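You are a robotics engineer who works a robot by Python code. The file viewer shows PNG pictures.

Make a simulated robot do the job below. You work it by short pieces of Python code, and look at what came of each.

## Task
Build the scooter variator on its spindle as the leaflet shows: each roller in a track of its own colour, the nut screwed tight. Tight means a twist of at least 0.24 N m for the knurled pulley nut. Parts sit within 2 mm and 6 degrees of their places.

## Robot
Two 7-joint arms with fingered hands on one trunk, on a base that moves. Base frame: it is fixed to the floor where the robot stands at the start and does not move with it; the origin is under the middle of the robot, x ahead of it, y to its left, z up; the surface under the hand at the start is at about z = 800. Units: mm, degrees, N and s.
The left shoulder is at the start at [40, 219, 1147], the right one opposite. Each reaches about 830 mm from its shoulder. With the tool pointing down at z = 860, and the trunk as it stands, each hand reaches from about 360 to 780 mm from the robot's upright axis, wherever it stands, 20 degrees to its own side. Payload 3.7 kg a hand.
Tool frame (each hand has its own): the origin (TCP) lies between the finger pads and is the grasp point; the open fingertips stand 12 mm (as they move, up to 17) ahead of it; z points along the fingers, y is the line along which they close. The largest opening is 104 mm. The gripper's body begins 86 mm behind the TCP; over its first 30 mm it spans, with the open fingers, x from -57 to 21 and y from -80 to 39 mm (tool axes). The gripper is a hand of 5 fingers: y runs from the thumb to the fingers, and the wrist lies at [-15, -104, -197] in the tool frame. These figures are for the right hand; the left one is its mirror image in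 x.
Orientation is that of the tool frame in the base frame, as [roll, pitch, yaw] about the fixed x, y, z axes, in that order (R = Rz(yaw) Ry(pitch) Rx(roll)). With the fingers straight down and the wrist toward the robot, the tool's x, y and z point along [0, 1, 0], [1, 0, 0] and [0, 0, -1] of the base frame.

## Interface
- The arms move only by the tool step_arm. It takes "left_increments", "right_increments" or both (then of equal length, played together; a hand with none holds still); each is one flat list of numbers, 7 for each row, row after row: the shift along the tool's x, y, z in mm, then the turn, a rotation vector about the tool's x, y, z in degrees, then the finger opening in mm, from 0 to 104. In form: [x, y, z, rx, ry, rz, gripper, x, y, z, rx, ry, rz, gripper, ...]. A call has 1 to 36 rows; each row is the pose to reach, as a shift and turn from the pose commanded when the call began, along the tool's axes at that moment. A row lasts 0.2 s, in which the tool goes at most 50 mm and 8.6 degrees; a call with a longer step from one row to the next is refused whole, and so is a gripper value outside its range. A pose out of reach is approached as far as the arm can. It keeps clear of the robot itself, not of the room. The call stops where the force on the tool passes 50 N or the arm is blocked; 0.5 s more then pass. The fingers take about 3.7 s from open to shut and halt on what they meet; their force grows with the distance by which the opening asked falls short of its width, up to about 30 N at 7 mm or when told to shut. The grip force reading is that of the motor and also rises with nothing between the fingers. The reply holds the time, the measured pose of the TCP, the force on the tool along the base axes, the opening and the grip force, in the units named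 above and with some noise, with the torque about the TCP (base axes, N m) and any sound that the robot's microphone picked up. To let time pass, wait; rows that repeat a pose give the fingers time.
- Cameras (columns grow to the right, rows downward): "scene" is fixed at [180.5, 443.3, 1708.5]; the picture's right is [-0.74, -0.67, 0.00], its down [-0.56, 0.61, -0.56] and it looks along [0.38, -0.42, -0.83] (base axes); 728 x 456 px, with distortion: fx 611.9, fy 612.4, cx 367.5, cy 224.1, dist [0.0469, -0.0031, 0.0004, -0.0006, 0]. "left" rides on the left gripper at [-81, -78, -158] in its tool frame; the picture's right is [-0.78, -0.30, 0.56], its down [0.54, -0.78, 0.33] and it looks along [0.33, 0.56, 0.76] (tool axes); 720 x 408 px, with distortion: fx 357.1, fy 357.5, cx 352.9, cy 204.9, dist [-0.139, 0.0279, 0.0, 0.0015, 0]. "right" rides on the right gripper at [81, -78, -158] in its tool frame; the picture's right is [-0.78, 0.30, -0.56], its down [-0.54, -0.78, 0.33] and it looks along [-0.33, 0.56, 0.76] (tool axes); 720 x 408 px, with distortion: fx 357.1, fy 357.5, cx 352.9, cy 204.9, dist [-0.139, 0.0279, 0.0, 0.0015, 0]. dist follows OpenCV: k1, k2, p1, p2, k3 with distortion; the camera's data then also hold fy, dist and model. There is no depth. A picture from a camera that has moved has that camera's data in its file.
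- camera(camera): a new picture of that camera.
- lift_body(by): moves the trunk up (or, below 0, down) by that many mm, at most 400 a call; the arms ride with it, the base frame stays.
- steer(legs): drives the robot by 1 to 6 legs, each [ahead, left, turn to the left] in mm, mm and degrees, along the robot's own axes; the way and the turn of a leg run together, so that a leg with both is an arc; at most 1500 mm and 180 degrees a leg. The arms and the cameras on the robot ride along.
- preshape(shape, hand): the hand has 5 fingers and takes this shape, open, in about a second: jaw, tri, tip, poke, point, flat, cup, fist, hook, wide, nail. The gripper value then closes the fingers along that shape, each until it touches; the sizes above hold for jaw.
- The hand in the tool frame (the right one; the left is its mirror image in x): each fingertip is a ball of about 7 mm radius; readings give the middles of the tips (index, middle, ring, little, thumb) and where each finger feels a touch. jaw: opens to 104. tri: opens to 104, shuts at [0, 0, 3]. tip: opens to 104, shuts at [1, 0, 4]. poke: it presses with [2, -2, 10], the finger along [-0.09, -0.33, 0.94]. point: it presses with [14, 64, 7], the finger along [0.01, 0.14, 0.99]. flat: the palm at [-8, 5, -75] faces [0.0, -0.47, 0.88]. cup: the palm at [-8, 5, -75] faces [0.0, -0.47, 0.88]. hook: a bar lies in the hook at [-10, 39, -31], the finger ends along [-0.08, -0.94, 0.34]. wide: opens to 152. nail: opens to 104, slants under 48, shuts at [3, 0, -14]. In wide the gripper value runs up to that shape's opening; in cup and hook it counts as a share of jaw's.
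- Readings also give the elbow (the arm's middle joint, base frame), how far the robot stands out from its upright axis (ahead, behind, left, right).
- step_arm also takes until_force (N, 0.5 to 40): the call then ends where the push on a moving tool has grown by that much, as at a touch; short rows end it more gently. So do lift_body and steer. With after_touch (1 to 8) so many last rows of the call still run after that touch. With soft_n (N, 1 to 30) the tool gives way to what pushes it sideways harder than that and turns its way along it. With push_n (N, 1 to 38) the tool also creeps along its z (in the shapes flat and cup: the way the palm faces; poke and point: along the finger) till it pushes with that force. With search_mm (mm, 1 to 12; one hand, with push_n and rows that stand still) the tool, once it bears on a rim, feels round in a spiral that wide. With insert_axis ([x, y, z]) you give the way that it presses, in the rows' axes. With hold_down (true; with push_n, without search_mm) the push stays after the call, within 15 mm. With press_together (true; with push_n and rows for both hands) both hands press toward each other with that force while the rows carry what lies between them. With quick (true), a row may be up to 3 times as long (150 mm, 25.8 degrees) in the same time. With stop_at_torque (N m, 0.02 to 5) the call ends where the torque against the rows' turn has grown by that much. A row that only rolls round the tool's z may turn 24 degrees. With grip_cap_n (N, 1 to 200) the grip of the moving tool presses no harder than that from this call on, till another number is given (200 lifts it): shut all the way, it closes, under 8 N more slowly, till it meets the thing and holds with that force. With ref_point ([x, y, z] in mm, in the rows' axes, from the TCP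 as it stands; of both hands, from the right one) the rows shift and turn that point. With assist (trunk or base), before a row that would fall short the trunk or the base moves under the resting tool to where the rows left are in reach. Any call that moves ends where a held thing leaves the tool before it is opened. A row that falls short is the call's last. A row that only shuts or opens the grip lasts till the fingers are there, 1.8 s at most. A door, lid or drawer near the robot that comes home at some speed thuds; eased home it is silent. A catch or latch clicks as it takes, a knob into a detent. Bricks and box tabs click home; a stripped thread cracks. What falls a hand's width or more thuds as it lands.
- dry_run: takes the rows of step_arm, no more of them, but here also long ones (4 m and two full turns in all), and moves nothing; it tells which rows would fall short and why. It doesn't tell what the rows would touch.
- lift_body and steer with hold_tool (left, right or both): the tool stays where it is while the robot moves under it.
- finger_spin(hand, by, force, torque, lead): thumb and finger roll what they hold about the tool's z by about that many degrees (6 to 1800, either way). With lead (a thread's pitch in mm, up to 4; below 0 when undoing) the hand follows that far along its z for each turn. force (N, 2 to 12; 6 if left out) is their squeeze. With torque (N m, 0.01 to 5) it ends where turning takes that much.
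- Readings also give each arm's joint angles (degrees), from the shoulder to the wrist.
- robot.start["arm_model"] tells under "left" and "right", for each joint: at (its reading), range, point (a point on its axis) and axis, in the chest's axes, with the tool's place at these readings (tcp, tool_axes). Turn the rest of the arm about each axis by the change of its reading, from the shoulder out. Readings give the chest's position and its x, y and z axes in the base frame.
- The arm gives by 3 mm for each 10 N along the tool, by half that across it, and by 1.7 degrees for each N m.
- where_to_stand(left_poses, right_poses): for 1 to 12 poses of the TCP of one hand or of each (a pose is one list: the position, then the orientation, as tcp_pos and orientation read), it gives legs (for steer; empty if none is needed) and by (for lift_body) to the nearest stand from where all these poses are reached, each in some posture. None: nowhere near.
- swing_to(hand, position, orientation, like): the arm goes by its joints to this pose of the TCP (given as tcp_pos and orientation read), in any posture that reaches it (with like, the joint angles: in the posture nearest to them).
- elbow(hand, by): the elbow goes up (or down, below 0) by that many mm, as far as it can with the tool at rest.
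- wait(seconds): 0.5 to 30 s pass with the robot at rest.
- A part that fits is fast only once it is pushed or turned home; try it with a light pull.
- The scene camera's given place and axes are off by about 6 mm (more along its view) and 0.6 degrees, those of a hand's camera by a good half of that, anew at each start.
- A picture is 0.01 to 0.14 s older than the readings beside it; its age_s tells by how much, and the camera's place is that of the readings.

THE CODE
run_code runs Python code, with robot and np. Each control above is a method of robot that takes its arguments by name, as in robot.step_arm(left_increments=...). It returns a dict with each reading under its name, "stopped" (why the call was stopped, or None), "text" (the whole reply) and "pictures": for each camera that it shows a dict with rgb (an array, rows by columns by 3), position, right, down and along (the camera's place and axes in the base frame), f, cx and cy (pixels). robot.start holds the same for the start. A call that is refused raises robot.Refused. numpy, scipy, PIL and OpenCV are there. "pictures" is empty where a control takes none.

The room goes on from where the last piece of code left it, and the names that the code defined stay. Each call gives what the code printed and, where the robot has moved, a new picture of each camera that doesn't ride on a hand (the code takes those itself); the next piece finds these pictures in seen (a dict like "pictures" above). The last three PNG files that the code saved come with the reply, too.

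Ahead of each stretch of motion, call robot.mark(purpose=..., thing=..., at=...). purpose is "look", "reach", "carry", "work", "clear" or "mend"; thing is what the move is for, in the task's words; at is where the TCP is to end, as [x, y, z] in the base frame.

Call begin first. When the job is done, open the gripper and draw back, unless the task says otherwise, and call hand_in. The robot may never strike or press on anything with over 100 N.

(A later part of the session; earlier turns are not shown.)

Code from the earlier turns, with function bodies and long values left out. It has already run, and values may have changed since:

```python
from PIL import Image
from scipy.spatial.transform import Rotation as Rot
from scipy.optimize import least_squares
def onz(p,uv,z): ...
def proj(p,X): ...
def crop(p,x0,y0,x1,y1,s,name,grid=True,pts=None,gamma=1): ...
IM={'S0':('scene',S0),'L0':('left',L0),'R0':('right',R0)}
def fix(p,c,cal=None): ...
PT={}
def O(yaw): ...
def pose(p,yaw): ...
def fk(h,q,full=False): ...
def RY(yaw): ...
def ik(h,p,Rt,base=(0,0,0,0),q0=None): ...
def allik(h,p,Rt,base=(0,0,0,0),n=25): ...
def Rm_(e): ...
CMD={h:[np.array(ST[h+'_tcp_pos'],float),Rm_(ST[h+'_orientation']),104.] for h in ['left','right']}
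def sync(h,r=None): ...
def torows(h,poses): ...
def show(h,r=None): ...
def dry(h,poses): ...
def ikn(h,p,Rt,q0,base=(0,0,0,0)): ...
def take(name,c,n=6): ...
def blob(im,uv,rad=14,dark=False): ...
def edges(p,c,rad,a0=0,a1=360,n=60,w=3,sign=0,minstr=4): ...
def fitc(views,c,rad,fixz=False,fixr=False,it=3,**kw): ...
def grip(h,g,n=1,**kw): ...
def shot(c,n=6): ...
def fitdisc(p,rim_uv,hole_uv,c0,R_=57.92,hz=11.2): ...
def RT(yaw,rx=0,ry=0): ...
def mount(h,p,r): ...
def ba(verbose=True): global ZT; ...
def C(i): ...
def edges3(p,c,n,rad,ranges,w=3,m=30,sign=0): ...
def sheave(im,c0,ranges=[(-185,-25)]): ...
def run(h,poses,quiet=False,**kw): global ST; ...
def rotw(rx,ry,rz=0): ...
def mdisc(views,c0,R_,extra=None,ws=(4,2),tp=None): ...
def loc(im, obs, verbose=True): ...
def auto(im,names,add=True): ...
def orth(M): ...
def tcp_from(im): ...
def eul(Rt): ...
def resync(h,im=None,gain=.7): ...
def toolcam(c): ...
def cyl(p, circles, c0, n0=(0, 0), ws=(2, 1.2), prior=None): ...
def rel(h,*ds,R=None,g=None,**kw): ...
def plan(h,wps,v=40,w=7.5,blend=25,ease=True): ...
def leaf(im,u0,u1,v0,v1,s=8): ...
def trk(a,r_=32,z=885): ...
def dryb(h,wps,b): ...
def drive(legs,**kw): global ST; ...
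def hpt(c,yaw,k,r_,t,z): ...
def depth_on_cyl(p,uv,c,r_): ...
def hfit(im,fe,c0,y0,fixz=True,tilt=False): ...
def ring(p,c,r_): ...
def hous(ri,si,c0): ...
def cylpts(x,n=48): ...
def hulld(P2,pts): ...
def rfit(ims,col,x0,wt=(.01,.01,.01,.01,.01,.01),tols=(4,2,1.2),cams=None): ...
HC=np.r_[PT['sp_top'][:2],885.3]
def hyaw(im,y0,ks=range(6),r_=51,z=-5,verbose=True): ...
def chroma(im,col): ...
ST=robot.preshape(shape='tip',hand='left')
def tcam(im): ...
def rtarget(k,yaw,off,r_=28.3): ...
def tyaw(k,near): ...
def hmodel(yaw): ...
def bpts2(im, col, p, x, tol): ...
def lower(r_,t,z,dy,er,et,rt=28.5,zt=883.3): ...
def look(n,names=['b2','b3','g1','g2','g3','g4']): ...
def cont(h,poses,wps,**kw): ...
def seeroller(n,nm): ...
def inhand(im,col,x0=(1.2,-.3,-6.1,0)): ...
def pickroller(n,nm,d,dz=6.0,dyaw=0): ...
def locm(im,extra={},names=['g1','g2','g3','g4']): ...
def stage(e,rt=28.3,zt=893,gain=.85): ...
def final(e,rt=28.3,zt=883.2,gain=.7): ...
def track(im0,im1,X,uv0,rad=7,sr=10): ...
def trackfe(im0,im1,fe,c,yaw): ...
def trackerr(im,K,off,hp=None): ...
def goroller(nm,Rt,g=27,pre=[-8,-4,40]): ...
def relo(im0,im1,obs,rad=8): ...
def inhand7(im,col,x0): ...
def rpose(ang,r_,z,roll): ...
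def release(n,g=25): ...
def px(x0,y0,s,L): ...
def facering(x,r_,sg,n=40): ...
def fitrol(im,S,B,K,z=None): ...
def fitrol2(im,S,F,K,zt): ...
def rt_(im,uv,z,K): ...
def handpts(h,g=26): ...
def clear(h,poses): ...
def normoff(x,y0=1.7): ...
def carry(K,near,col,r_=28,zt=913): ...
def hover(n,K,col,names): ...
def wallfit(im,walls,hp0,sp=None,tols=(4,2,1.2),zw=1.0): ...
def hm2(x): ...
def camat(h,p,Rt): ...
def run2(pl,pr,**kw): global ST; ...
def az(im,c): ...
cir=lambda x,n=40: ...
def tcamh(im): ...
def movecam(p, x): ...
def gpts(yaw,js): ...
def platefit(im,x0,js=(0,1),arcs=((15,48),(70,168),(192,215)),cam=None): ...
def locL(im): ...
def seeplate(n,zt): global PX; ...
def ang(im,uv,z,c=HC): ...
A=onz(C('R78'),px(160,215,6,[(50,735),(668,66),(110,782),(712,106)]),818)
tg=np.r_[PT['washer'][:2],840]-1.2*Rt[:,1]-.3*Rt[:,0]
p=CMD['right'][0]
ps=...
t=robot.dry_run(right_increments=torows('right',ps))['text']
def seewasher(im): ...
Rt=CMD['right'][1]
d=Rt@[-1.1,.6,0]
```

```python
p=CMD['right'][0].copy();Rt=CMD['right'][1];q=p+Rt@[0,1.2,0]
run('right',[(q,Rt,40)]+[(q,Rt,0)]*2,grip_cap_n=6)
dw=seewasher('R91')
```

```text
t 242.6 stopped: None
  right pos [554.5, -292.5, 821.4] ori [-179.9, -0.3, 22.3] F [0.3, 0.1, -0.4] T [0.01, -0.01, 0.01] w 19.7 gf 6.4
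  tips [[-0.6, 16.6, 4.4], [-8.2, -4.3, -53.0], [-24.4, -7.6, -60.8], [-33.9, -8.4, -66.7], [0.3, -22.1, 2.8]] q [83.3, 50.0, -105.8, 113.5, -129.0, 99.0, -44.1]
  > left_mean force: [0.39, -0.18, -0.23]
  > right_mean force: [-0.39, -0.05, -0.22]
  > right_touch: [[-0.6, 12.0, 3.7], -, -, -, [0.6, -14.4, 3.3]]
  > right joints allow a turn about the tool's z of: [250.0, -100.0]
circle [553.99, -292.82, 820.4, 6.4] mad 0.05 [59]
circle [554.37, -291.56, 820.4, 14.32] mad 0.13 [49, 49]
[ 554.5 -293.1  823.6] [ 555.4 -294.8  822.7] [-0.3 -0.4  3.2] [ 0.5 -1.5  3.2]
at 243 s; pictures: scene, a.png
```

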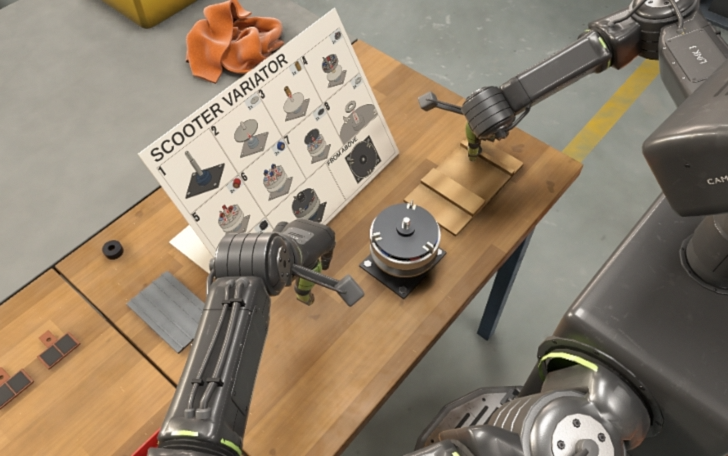

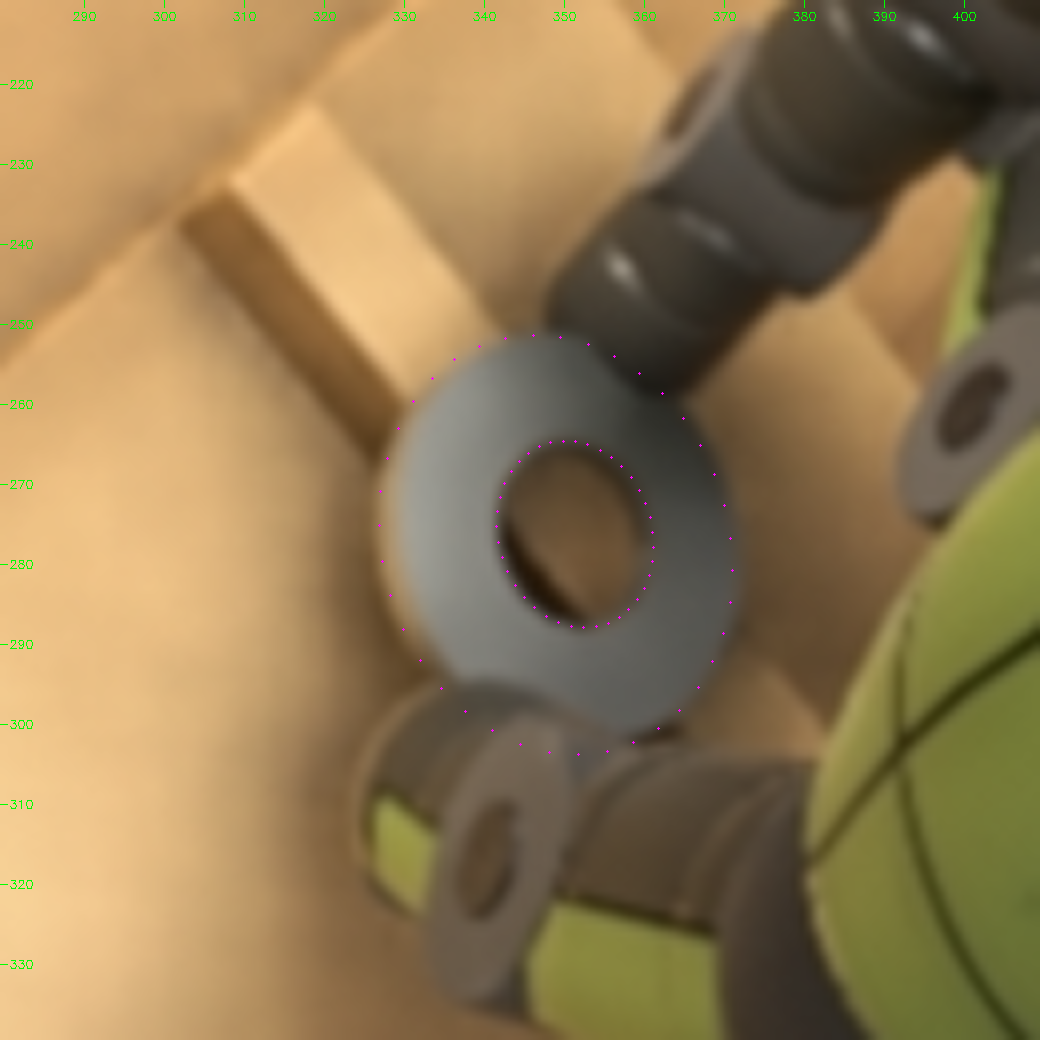

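```python
p=CMD['right'][0].copy();Rt=RY(90);tg=np.r_[505.6,-16.6,930]
ps=plan('right',[(p+[0,0,35],None,None),([535,-190,930],50,None),([510,-70,948],80,None),(tg+[0,0,17],90,None),(tg,90,None)],v=34,w=8,blend=18)
t=robot.dry_run(right_increments=torows('right',ps))['text'];print(min(clear('right',ps)),[np.round(q[0]) for q in ps])
if 'every row' in t:
    robot.mark(purpose='carry',thing='washer',at=[505,-17,912]);run('right',ps)
    take('R92','right');take('L92','left');locL('L92')
    a=crop(IM['R92'][1],300,230,400,330,9,None,gamma=.7);b=crop(IM['L92'][1],350,15,440,105,10,None,gamma=.7);Image.fromarray(np.hstack([a,b])).save('a.png')
```

```text
(126, 13) [array([ 555., -295.,  834.]), array([ 555., -292.,  857.]), array([ 550., -268.,  876.]), array([ 545., -242.,  894.]), array([ 540., -216.,  912.]), array([ 535., -189.,  929.]), array([ 528., -159.,  935.]), array([ 522., -128.,  939.]), array([516., -98., 944.]), array([510., -67., 948.]), array([507., -35., 947.]), array([506., -19., 941.]), array([506., -17., 932.]), array([506., -17., 930.])]
t 245.8 stopped: None
  right pos [504.7, -16.0, 929.4] ori [179.8, 0.1, 90.3] F [0.4, 0.3, -0.2] T [-0.01, 0.0, -0.02] w 19.0 gf 6.4
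  tips [[0.9, 15.9, 5.0], [-8.1, -2.7, -59.7], [-24.5, -4.1, -66.3], [-36.4, -5.8, -70.0], [0.3, -22.1, 2.8]] q [94.7, 21.6, -98.4, 126.9, -126.5, 92.4, -73.5]
  > right_touch: [[-0.1, 12.2, 4.7], -, -, -, [0.5, -14.5, 3.3]]
  > right joints allow a turn about the tool's z of: [280.0, -70.0]
L92 err [-0.42, 0.67, -0.79, 0.06, 0.05, -0.03] res {'q413': [-0.4, 0.1], 'q484': [0.6, -0.3], 'q498': [0.1, 0.2], 'q408': [-0.4, 0.0]}
at 246 s; pictures: scene, a.png
```

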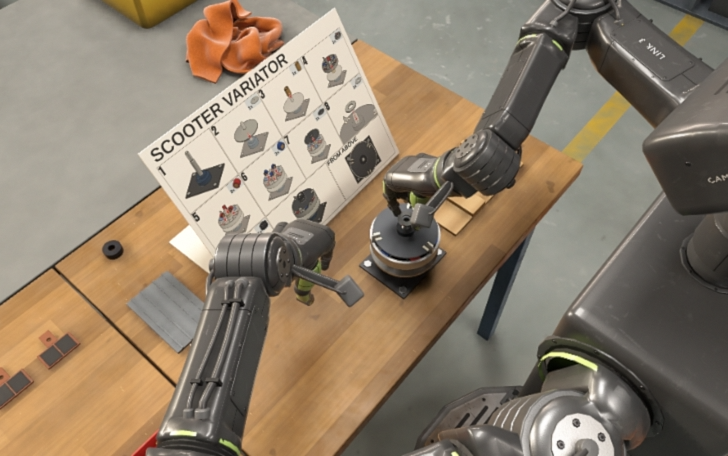

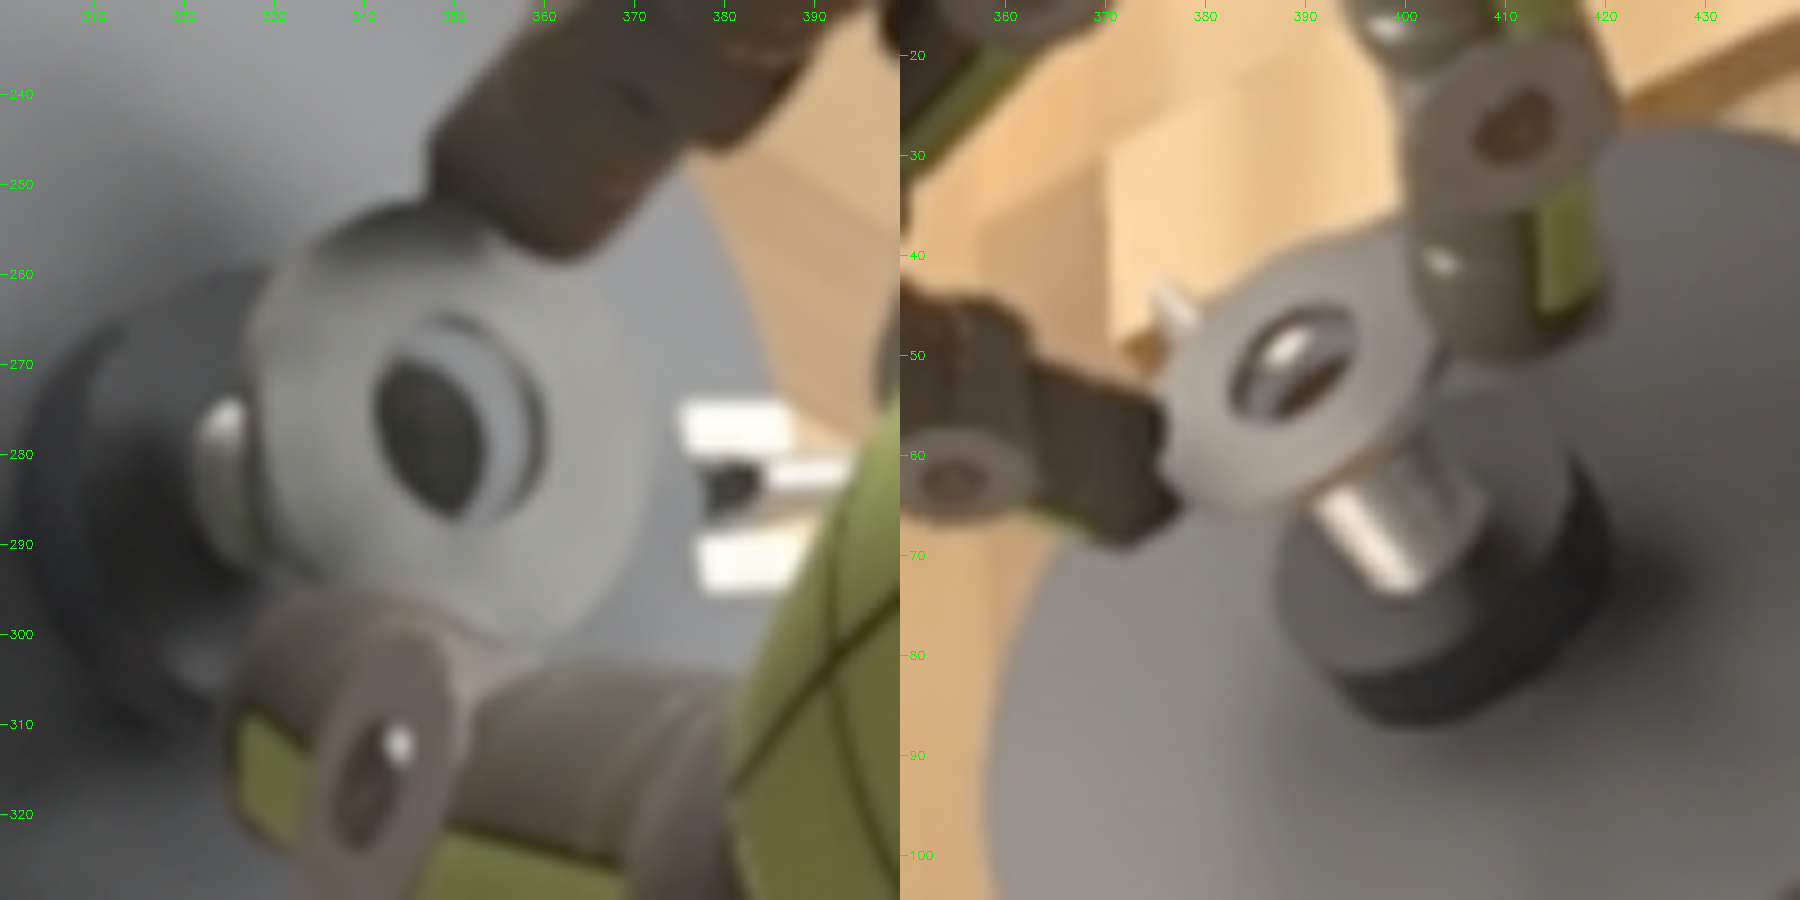

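```python
ur=px(300,230,9,[(461,418)])[0];ul=px(350,15,10,[(393,363)])[0];us=px(300,230,9,[(417,445)])[0]
pt,Rt=tcp_from('R92');s0=onz(C('R92'),us,920.7);xs,_=fitc([(C('R92'),-100,10)],s0,4.9,fixz=True,fixr=True,w=1.5,sign=1)
xhh,_=fitc([(C('R92'),60,130)],np.r_[s0[:2],903],14.9,fixz=True,fixr=True,w=1.5,sign=-1);print(pt,s0)
for z in(925,926,927): print(z,onz(C('R92'),ur,z)-xs[:3],onz(C('L92'),ul,z)-PT['sp_top'])
```

```text
circle [505.07, -16.76, 920.7, 4.9] mad 0.02 [60]
circle [504.52, -16.92, 903.0, 14.9] mad 0.15 [31]
[505.3 -15.7 930.1] [504.7 -16.5 920.7]
925 [0.7 0.2 4.3] [ 0.7 -2.2  4.3]
926 [0.2 0.8 5.3] [ 0.2 -1.   5.3]
927 [-0.3  1.3  6.3] [-0.3  0.1  6.3]
at 246 s; pictures: none, as the robot has not moved
```

```python
p=CMD['right'][0].copy();Rt=CMD['right'][1]
run('right',[(p+[.1,-.4,-z],Rt,0) for z in(2,4,6,8.5,12,15.5,18,19.5)],until_force=2)
take('R93','right');take('L93','left')
a=crop(IM['R93'][1],300,230,400,330,9,None,gamma=.7);b=crop(IM['L93'][1],350,15,440,105,10,None,gamma=.7);Image.fromarray(np.hstack([a,b])).save('a.png')
```

```text
t 247.8 stopped: stopped in row 7 (right hand): the force on the tool changed by as much as was asked; the commanded pose now lies on the row's line, as far along as the tool got
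  right pos [506.1, -16.2, 917.0] ori [179.8, 0.0, 90.3] F [1.4, 1.0, 0.0] T [0.03, 0.03, -0.02] w 13.2 gf 3.4
  tips [[1.2, 8.5, 3.1], [-7.9, -3.4, -55.2], [-24.8, -6.2, -62.4], [-35.6, -6.4, -67.9], [0.7, -13.2, 2.2]] q [93.4, 21.3, -99.8, 126.6, -128.5, 91.8, -72.9]
  > right_touch: [[-0.3, 5.0, 3.3], -, -, -, [-0.4, -6.7, 1.8]]
  > right joints allow a turn about the tool's z of: [280.0, -70.0]
  > stopped in row 7 (right hand): the force on the tool changed by as much as was asked; the commanded pose now lies on the row's line, as far along as the tool got
at 248 s; pictures: scene, a.png
```

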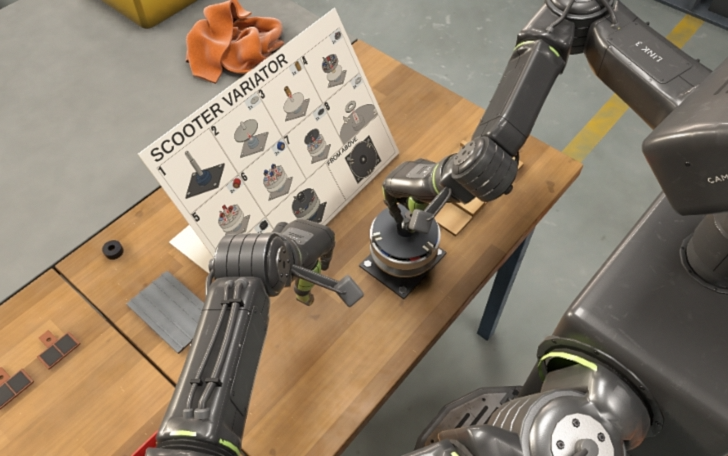

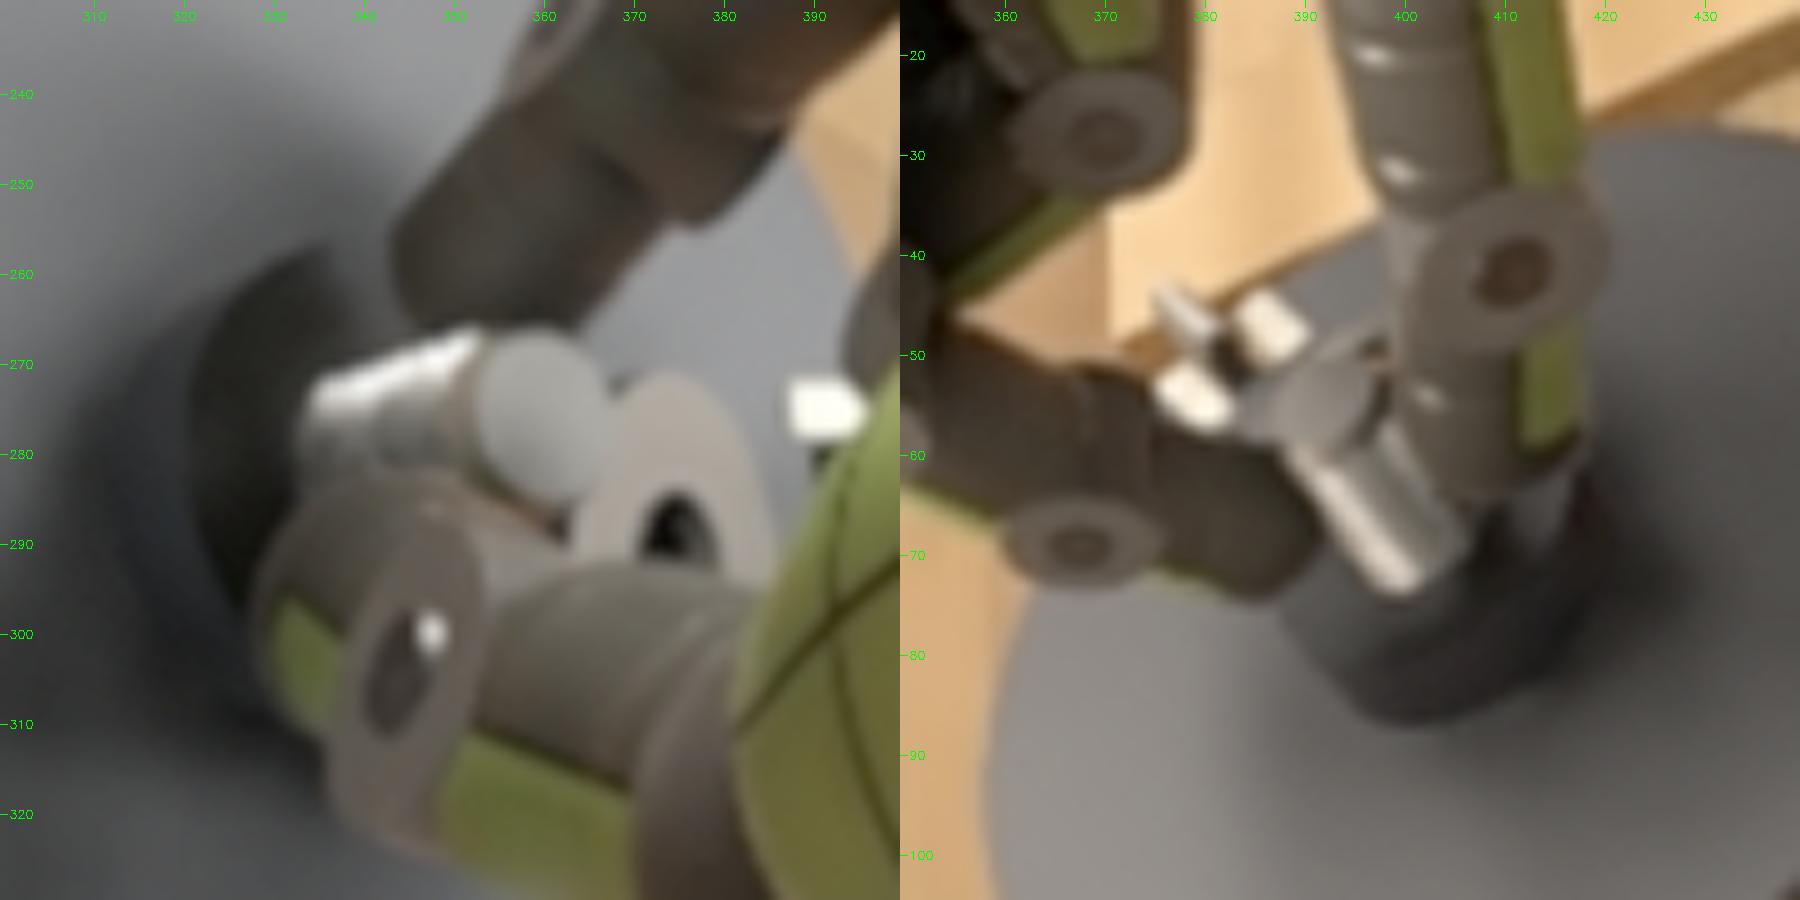

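```python
print(ST['text'][-600:])
take('S93','scene');take('R94','right');take('L94','left')
s0=onz(C('R94'),px(300,230,9,[(547,416)])[0],920.7);print(s0)
for z in(897,900,903,906): print(z,onz(C('R94'),[374.7,290],z)-s0+PT['sp_top'])
a=crop(IM['R94'][1],300,230,420,350,7,None,gamma=.6);b=crop(IM['S93'][1],375,200,445,270,12,None,gamma=.7);Image.fromarray(np.hstack([a,b])).save('a.png')
crop(IM['L94'][1],370,30,430,90,16,'b.png',gamma=.6)
```

```text
, -, -, [-0.4, -6.7, 1.8]]
right_joint angles: [93.4, 21.3, -99.8, 126.6, -128.5, 91.8, -72.9]
right_elbow: [456.7, -315.3, 1159.4]
right joints allow a turn about the tool's z of: [280.0, -70.0]
trunk travel left (down, up): [-383.0, 88.0]
robot x, y, heading: [108.7, -0.5, -0.0]
stands out: [466.0, 354.0, 571.0, 379.0]
chest position: [113.2, -0.1, 1145.6]
chest axes: [[1.0, 0.0, -0.0019], [0.0, 1.0, -0.0012], [0.0019, 0.0012, 1.0]]
stopped in row 7 (right hand): the force on the tool changed by as much as was asked; the commanded pose now lies on the row's line, as far along as the tool got
[504.8 -16.3 920.7]
897 [513.9 -42.8 897. ]
900 [512.4 -40.9 900. ]
903 [510.9 -39.  903. ]
906 [509.5 -37.1 906. ]
at 248 s; pictures: a.png, b.png
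```

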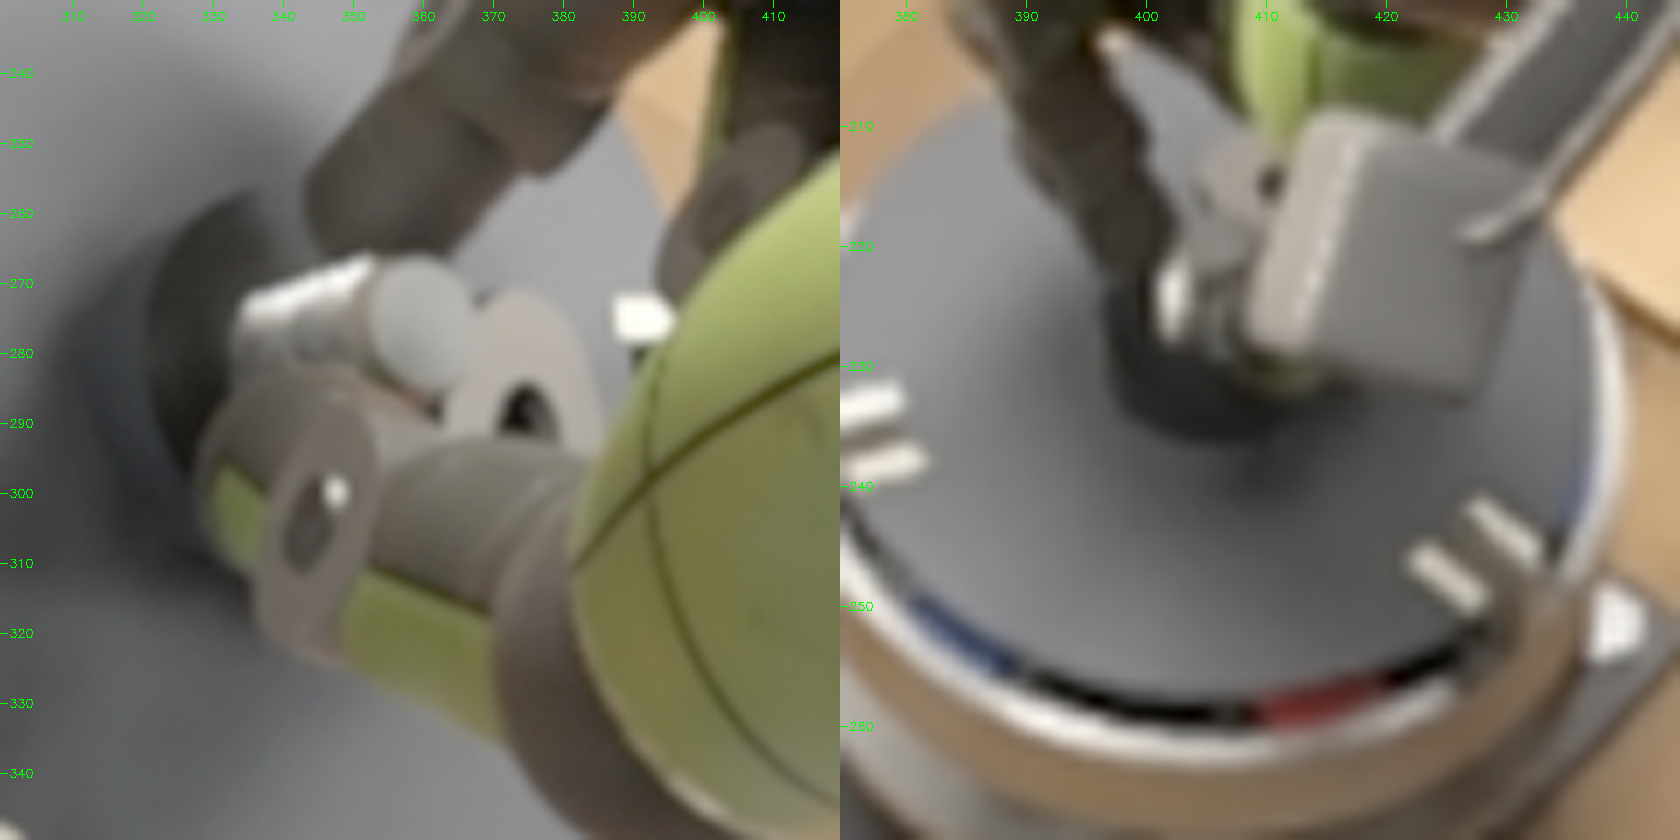

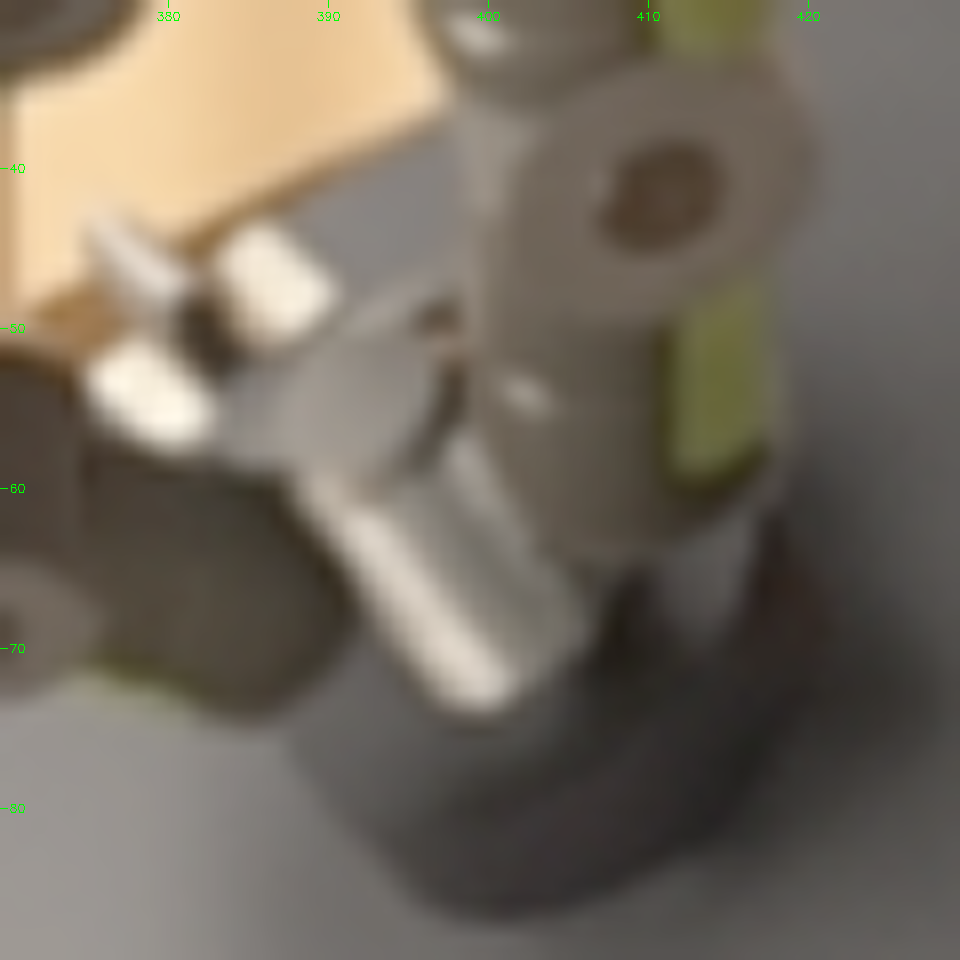

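```python
robot.mark(purpose='mend',thing='washer',at=[512,-41,905])
p=CMD['right'][0].copy();R0_=CMD['right'][1];Rt=RT(106,0,21);wc=np.array([511.5,-40,901.2]);tg=wc-23*Rt[:,2]-.5*Rt[:,1]
CMD['right'][2]=39
ps=[(p,R0_,39)]+plan('right',[(p+[2,-9,6],None,None),(tg,Rt,None)],v=12,w=6,blend=8)
t=robot.dry_run(right_increments=torows('right',ps))['text'];print(t[:300])
if 'every row' in t:
    run('right',ps)
    take('R95','right');take('L95','left');take('S95','scene');locL('L95')
    a=crop(IM['R95'][1],270,220,390,340,8,None,gamma=.7);b=crop(IM['L95'][1],370,25,434,89,15,None,gamma=.7);Image.fromarray(np.hstack([a,b])).save('a.png');crop(IM['S95'][1],385,195,435,245,16,'b.png',gamma=.7)
```

```text
every row is in reach
right fingertips at the last pose, as now bent (base frame): [[521.0, -43.0, 920.0], [518.0, -74.0, 971.0], [520.0, -93.0, 972.0], [522.0, -105.0, 973.0], [499.0, -49.0, 921.0]]
t 250.8 stopped: None
  right pos [513.4, -47.4, 923.2] ori [179.9, -20.8, 105.9] F [0.0, 0.3, 0.4] T [-0.02, 0.01, 0.0] w 38.4 gf 0.0
  tips [[-0.3, 26.7, 4.3], [-9.0, -3.4, -47.2], [-24.9, -6.9, -55.2], [-36.8, -8.1, -61.6], [-0.2, -26.6, 2.2]] q [87.9, 48.3, -97.2, 130.6, -129.5, 55.3, -94.2]
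  > right joints allow a turn about the tool's z of: [310.0, -30.0]
L95 err [-0.31, 1.22, -0.28, 0.12, 0.04, -0.04] res {'q413': [-0.2, 0.1], 'q484': [0.1, 0.0], 'q498': [0.2, 0.0], 'q408': [-0.2, 0.0]}
at 251 s; pictures: scene, a.png, b.png
```

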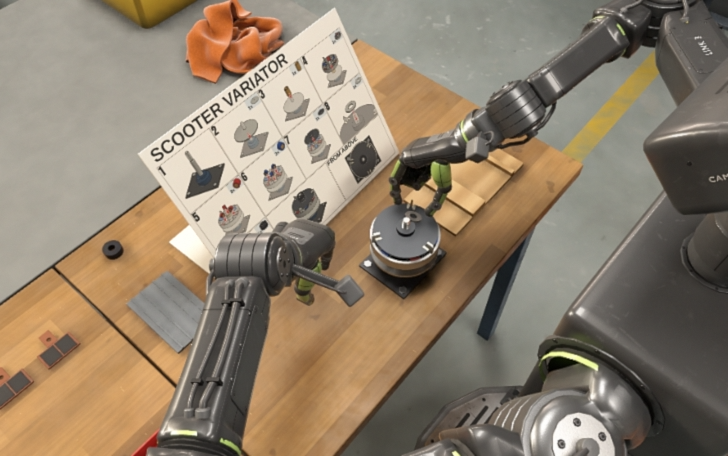

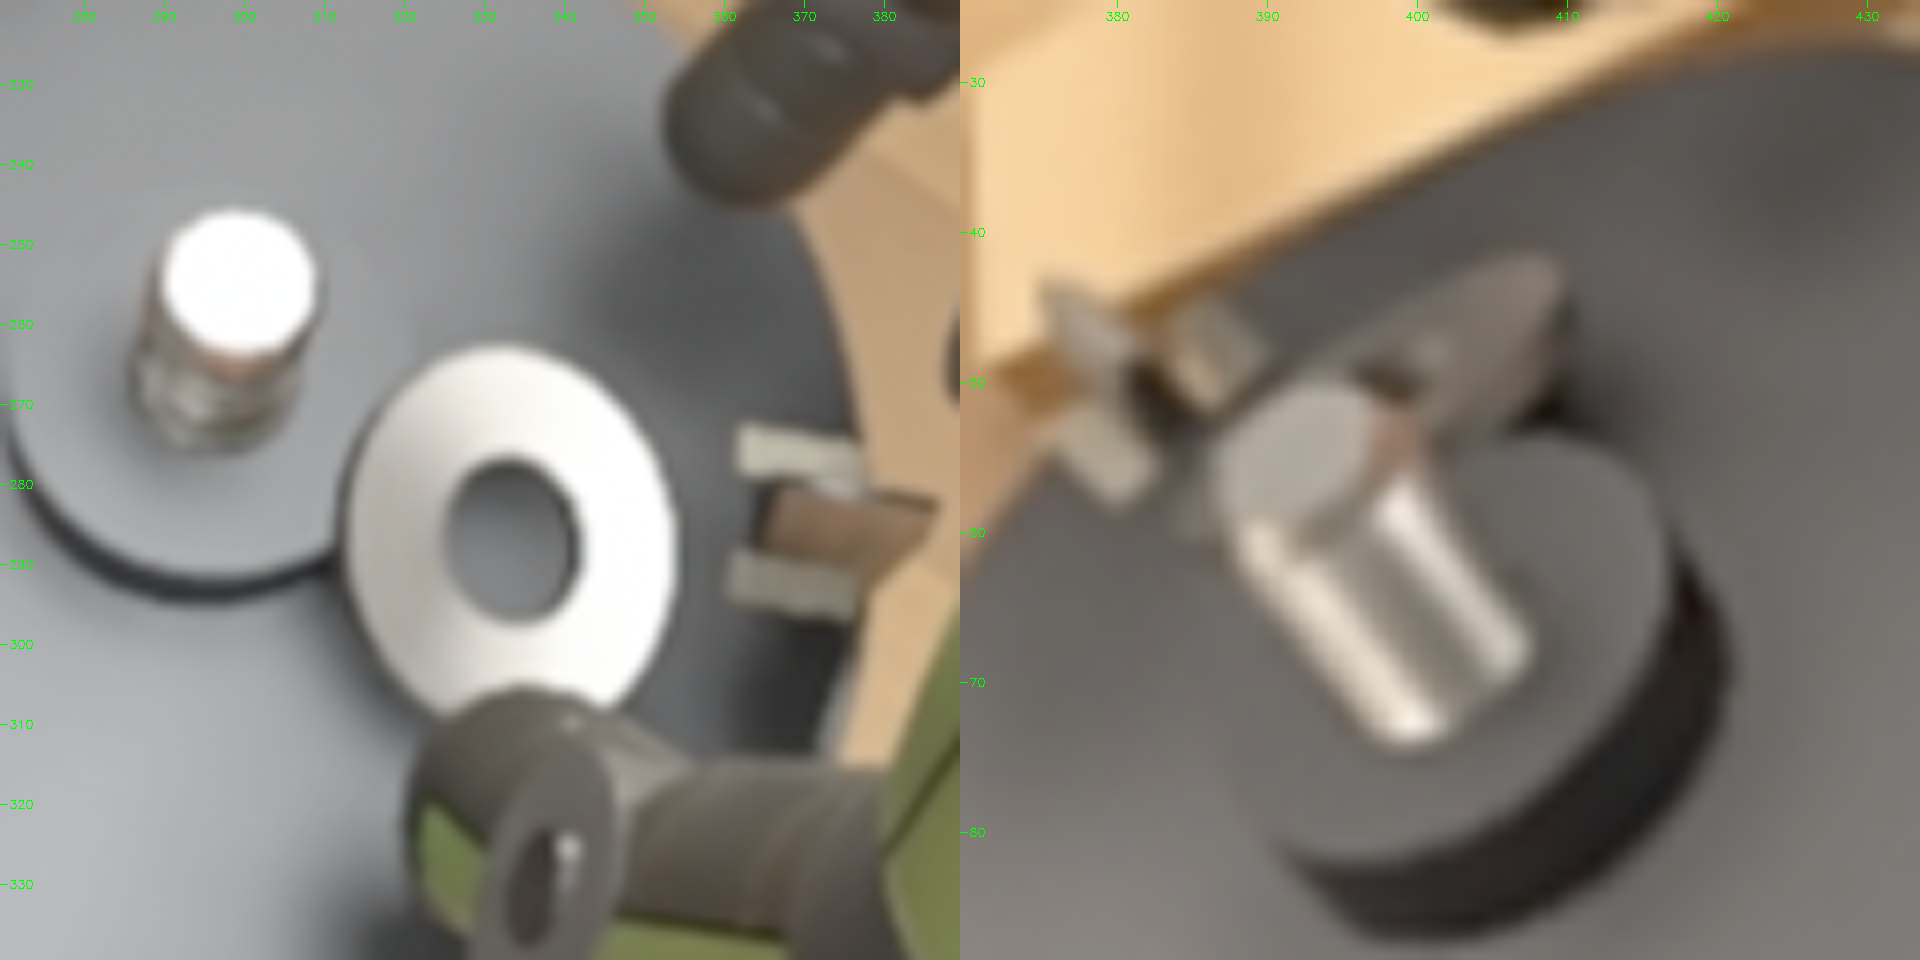

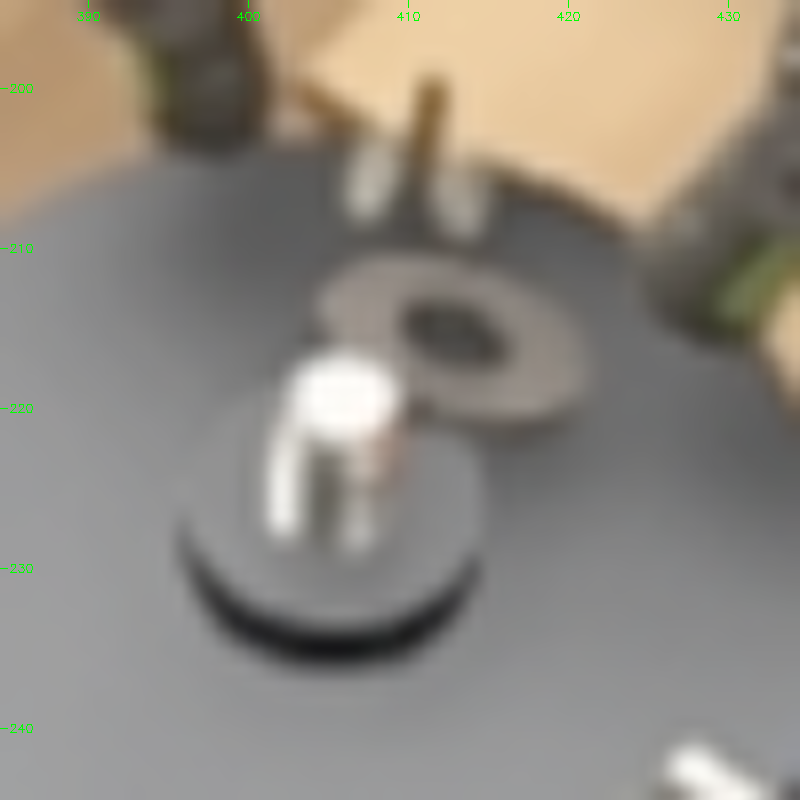

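```python
def washfit(views,x0,zprior=None):
    x=np.array(x0,float)
    for w in (3,1.8,1.0):
        E=[]
        for p,arcs,wt in views:
            q=movecam(p,x)
            for r_,a,b,sg in arcs:
                e_=edges(q,[0,0,0],r_,a,b,n=int((b-a)/7),w=w,sign=sg)
                if len(e_):E.append((p,r_,e_,wt))
        def f(x): return np.concatenate([wt*(np.linalg.norm(onz(movecam(p,x),e_,0).reshape(-1,3)[:,:2],axis=1)-r_-(x[5] if r_>10 else -x[5])) for p,r_,e_,wt in E]+[[x[5]*.5]]+([[(x[2]-zprior)*.5]] if zprior is not None else []))
        so=least_squares(f,x,loss='cauchy',f_scale=.25);x=so.x
    n=Rot.from_rotvec(np.radians([x[3],x[4],0])).as_matrix()[:,2];print('washer',np.round(x,2).tolist(),'mad %.2f'%np.median(abs(so.fun)),'tilt %.1f az %.1f'%(np.degrees(np.arccos(n[2])),np.degrees(np.arctan2(n[1],n[0]))));return x,n
loc('R95',{'sp_top':blob('R95',[299.5,255],14)})
c=onz(C('R95'),[333.5,287],901)
WX,wn=washfit([(C('R95'),[(14.1,-120,160,-1),(6.4,0,360,1)],1),(C('S95'),[(14.1,100,380,-1),(6.4,0,360,1)],.3)],np.r_[c,20,4,0],901.2)
pt,Rt=tcp_from('R95');print(pt,CMD['right'][0],Rt.T@(WX[:3]-pt),Rt.T@wn,WX[:3]-HC)
def wpts(im,x,cam=None): return proj(movecam(cam or C(im),x),np.r_[cir([0,0,0,14.1]),cir([0,0,0,6.4],20)])
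a=crop(IM['R95'][1],270,220,390,340,8,None,gamma=.7,pts=wpts('R95',WX));b=crop(IM['L95'][1],370,25,434,89,15,None,gamma=.7,pts=wpts('L95',WX));Image.fromarray(np.hstack([a,b])).save('a.png')
```

```text
R95 err [0.79, 0.06, 0.11, 0.0, -0.04, 0.01] res {'sp_top': [0.1, 0.0]}
washer [509.78, -41.75, 900.7, 22.85, 4.2, 0.12] mad 0.04 tilt 23.2 az -79.6
[513.4 -47.  924.9] [513.3 -48.1 922.7] [-2.9 -2.1 24.7] [-0. -0. -1.] [  4.8 -25.1  15.4]
at 251 s; pictures: a.png
```

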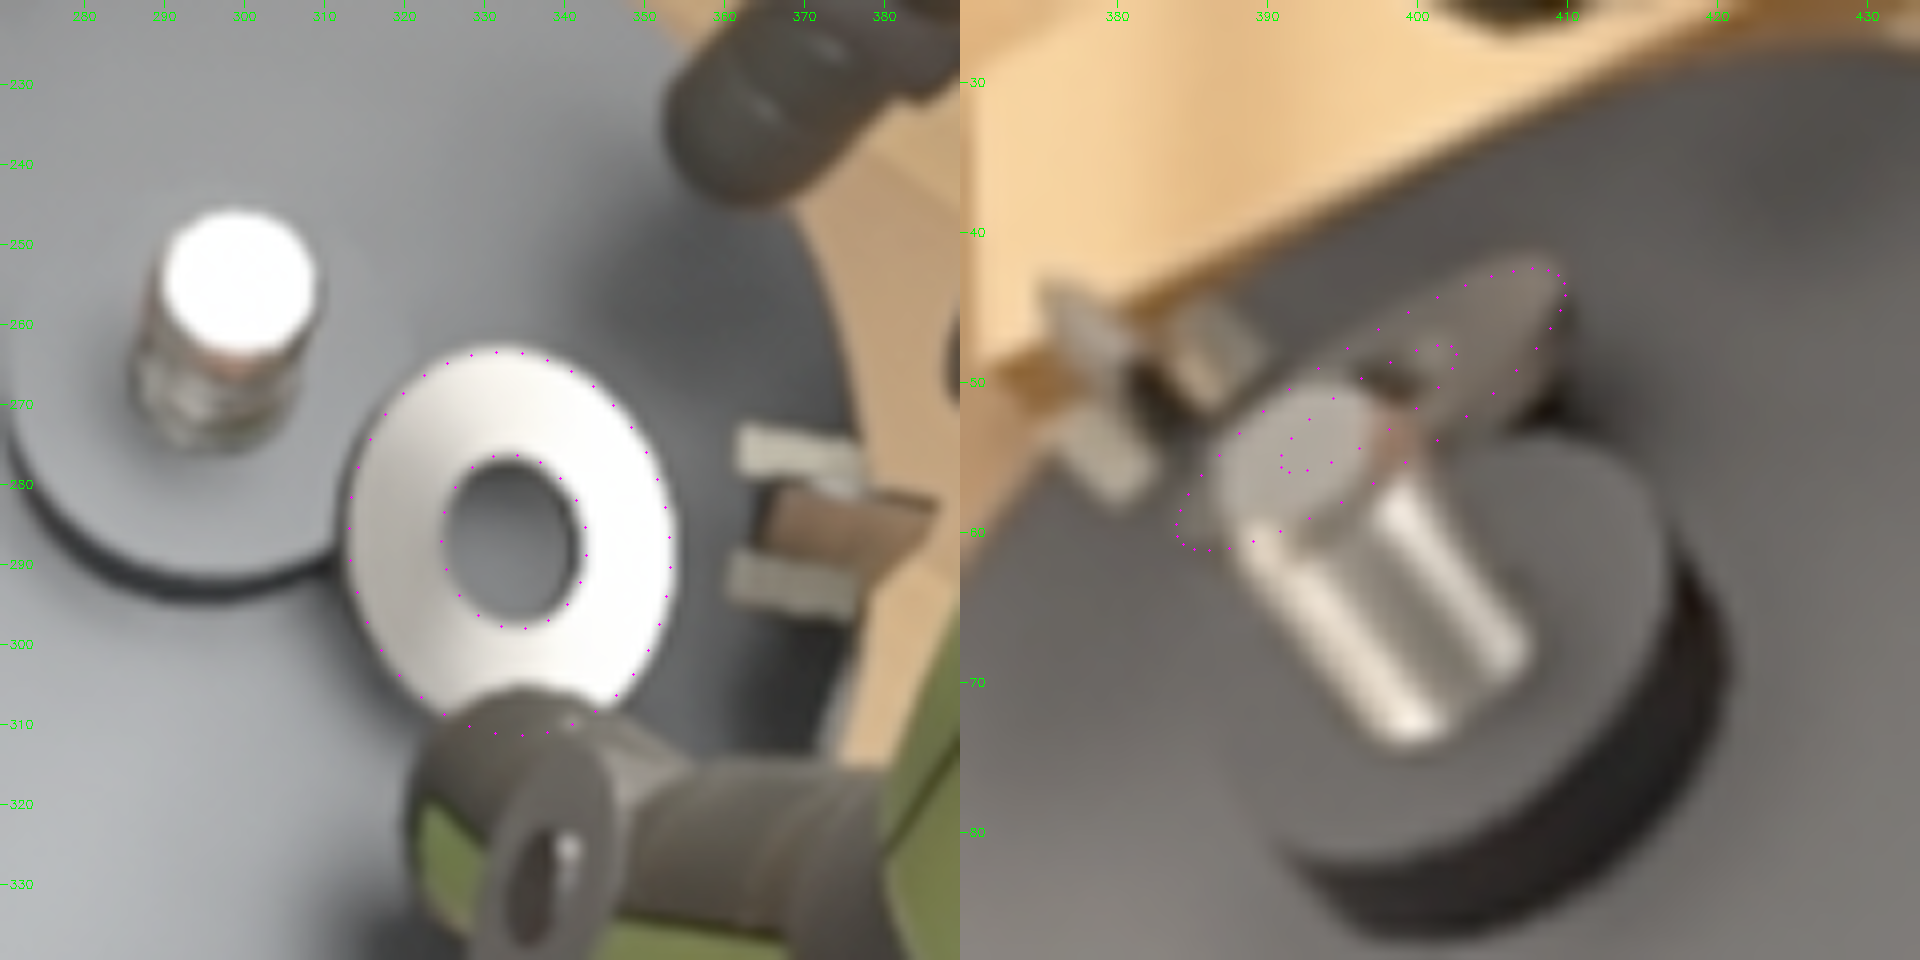

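```python
Rn=RT(100.6,0,23.2);tg=np.r_[WX[:2],901]-Rn@[.2,.3,7];d=tg-pt;p=CMD['right'][0].copy();print(d)
run('right',plan('right',[(p+d-9*Rn[:,2],Rn,None),(p+d,Rn,None)],v=4.5,blend=0,ease=False),until_force=2)
def seew(n,x0):
    im='R%d'%n;take(im,'right');u=proj(C(im),PT['sp_top']);xs,_=fitc([(C(im),-120,20)],PT['sp_top'],4.9,fixz=True,fixr=True,w=2.5);loc(im,{'sp_top':proj(C(im),xs[:3])})
    x,wn=washfit([(C(im),[(14.1,-130,-20,-1),(14.1,40,150,-1),(6.4,0,360,1)],1)],x0,x0[2])
    pt,Rt=tcp_from(im);print(pt,CMD['right'][0],'washer in tool',Rt.T@(x[:3]-pt),np.round(Rt.T@wn,2).tolist());crop(IM[im][1],280,215,400,335,8,'a.png',gamma=.7,pts=np.r_[wpts(im,x),proj(C(im),cir([505,-16.6,920.7,4.9],20))]);return x
x=seew(96,WX)
```

```text
[ -3.4   2.3 -17.5]
t 252.1 stopped: None
  right pos [510.4, -44.5, 906.6] ori [180.0, -23.4, 100.8] F [0.6, -0.1, 1.8] T [0.0, -0.05, -0.01] w 38.4 gf 0.1
  tips [[-0.3, 26.7, 4.3], [-9.0, -3.4, -47.2], [-24.9, -6.9, -55.2], [-36.8, -8.1, -61.6], [-0.2, -26.6, 2.2]] q [82.9, 48.3, -96.9, 132.0, -137.6, 56.9, -85.6]
  > right_touch: [[-5.2, 27.8, 11.7], -, -, -, -]
  > right joints allow a turn about the tool's z of: [300.0, -40.0]
circle [505.75, -15.16, 920.71, 4.9] mad 0.08 [60]
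R96 err [0.71, 1.07, -0.03, 0.05, -0.03, 0.01] res {'sp_top': [0.1, 0.1]}
washer [509.65, -41.67, 900.5, 22.55, 5.13, 0.02] mad 0.07 tilt 23.1 az -77.2
[508.9 -44.2 907.4] [509.9 -45.8 905.2] washer in tool [-0.6  1.2  7.2] [0.0, 0.02, -1.0]
at 252 s; pictures: scene, a.png
```

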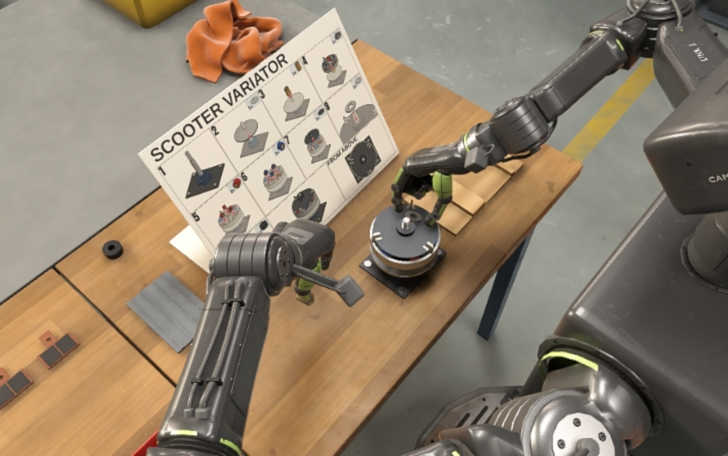

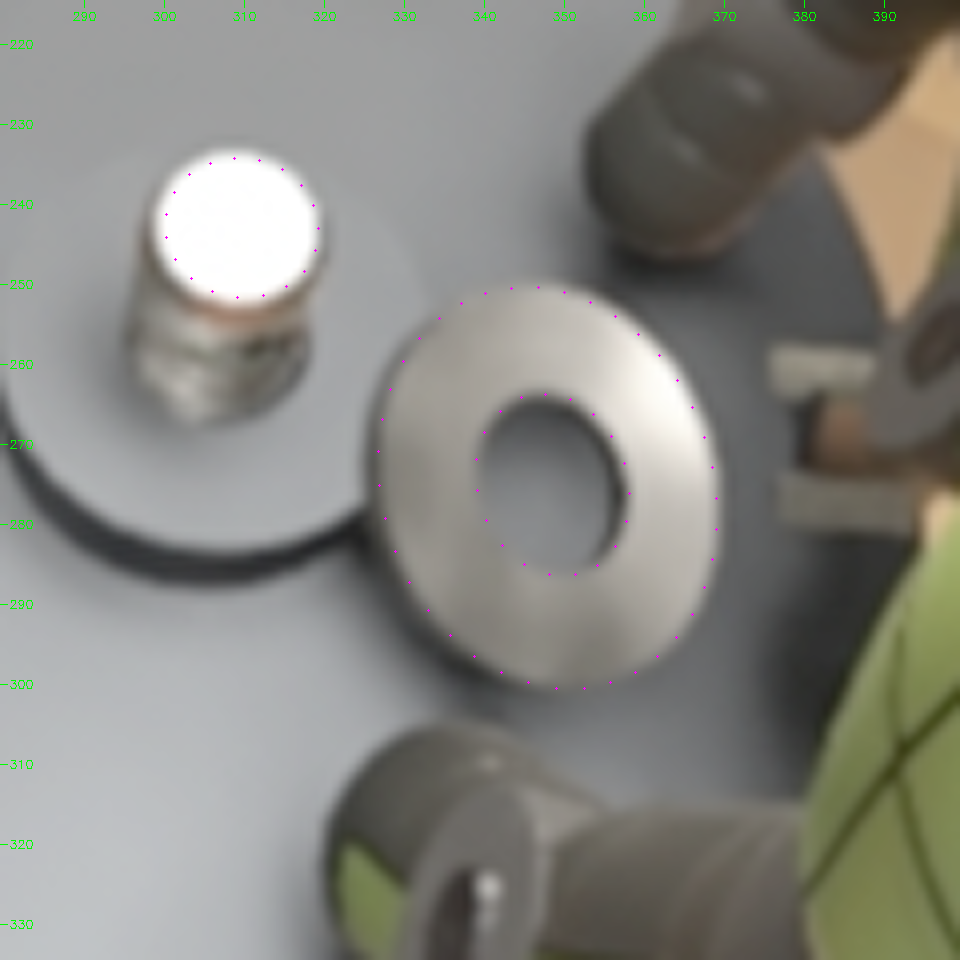

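```python
p=CMD['right'][0].copy();Rn=RT(100.6,0,23.2)@Rot.from_rotvec(np.radians([-2.2,0,0])).as_matrix();q=p+Rn@[0,.3,.6]
run('right',[(q,Rn,39)]+[(q,Rn,0)]*2,grip_cap_n=5)
x=seew(97,WX)
```

```text
t 253.8 stopped: None
  right pos [510.8, -43.7, 904.6] ori [178.2, -23.3, 100.5] F [0.5, -0.9, 0.9] T [0.03, -0.01, 0.01] w 18.6 gf 3.3
  tips [[0.5, 10.6, 3.6], [-8.7, -4.3, -52.8], [-23.9, -7.6, -59.9], [-35.4, -6.6, -66.2], [-0.6, -15.4, 2.1]] q [81.7, 48.3, -96.8, 133.1, -141.5, 58.2, -83.4]
  > left_mean force: [-0.13, 0.0, -0.03]
  > right_mean force: [0.03, -0.43, 1.0]
  > right_touch: [-, -, -, -, [-5.2, -16.4, 10.0]]
  > right joints allow a turn about the tool's z of: [300.0, -50.0]
circle [505.48, -18.41, 920.71, 4.9] mad 0.04 [60]
R97 err [-1.48, -0.47, -0.13, -0.02, 0.07, -0.01] res {'sp_top': [-0.1, -0.0]}
washer [511.74, -41.29, 900.76, 15.77, 2.72, -0.14] mad 0.09 tilt 16.0 az -80.2
[510.2 -44.3 905.5] [510.2 -45.5 904.6] washer in tool [0.5 1.9 5.5] [0.13, 0.03, -0.99]
at 254 s; pictures: scene, a.png
```

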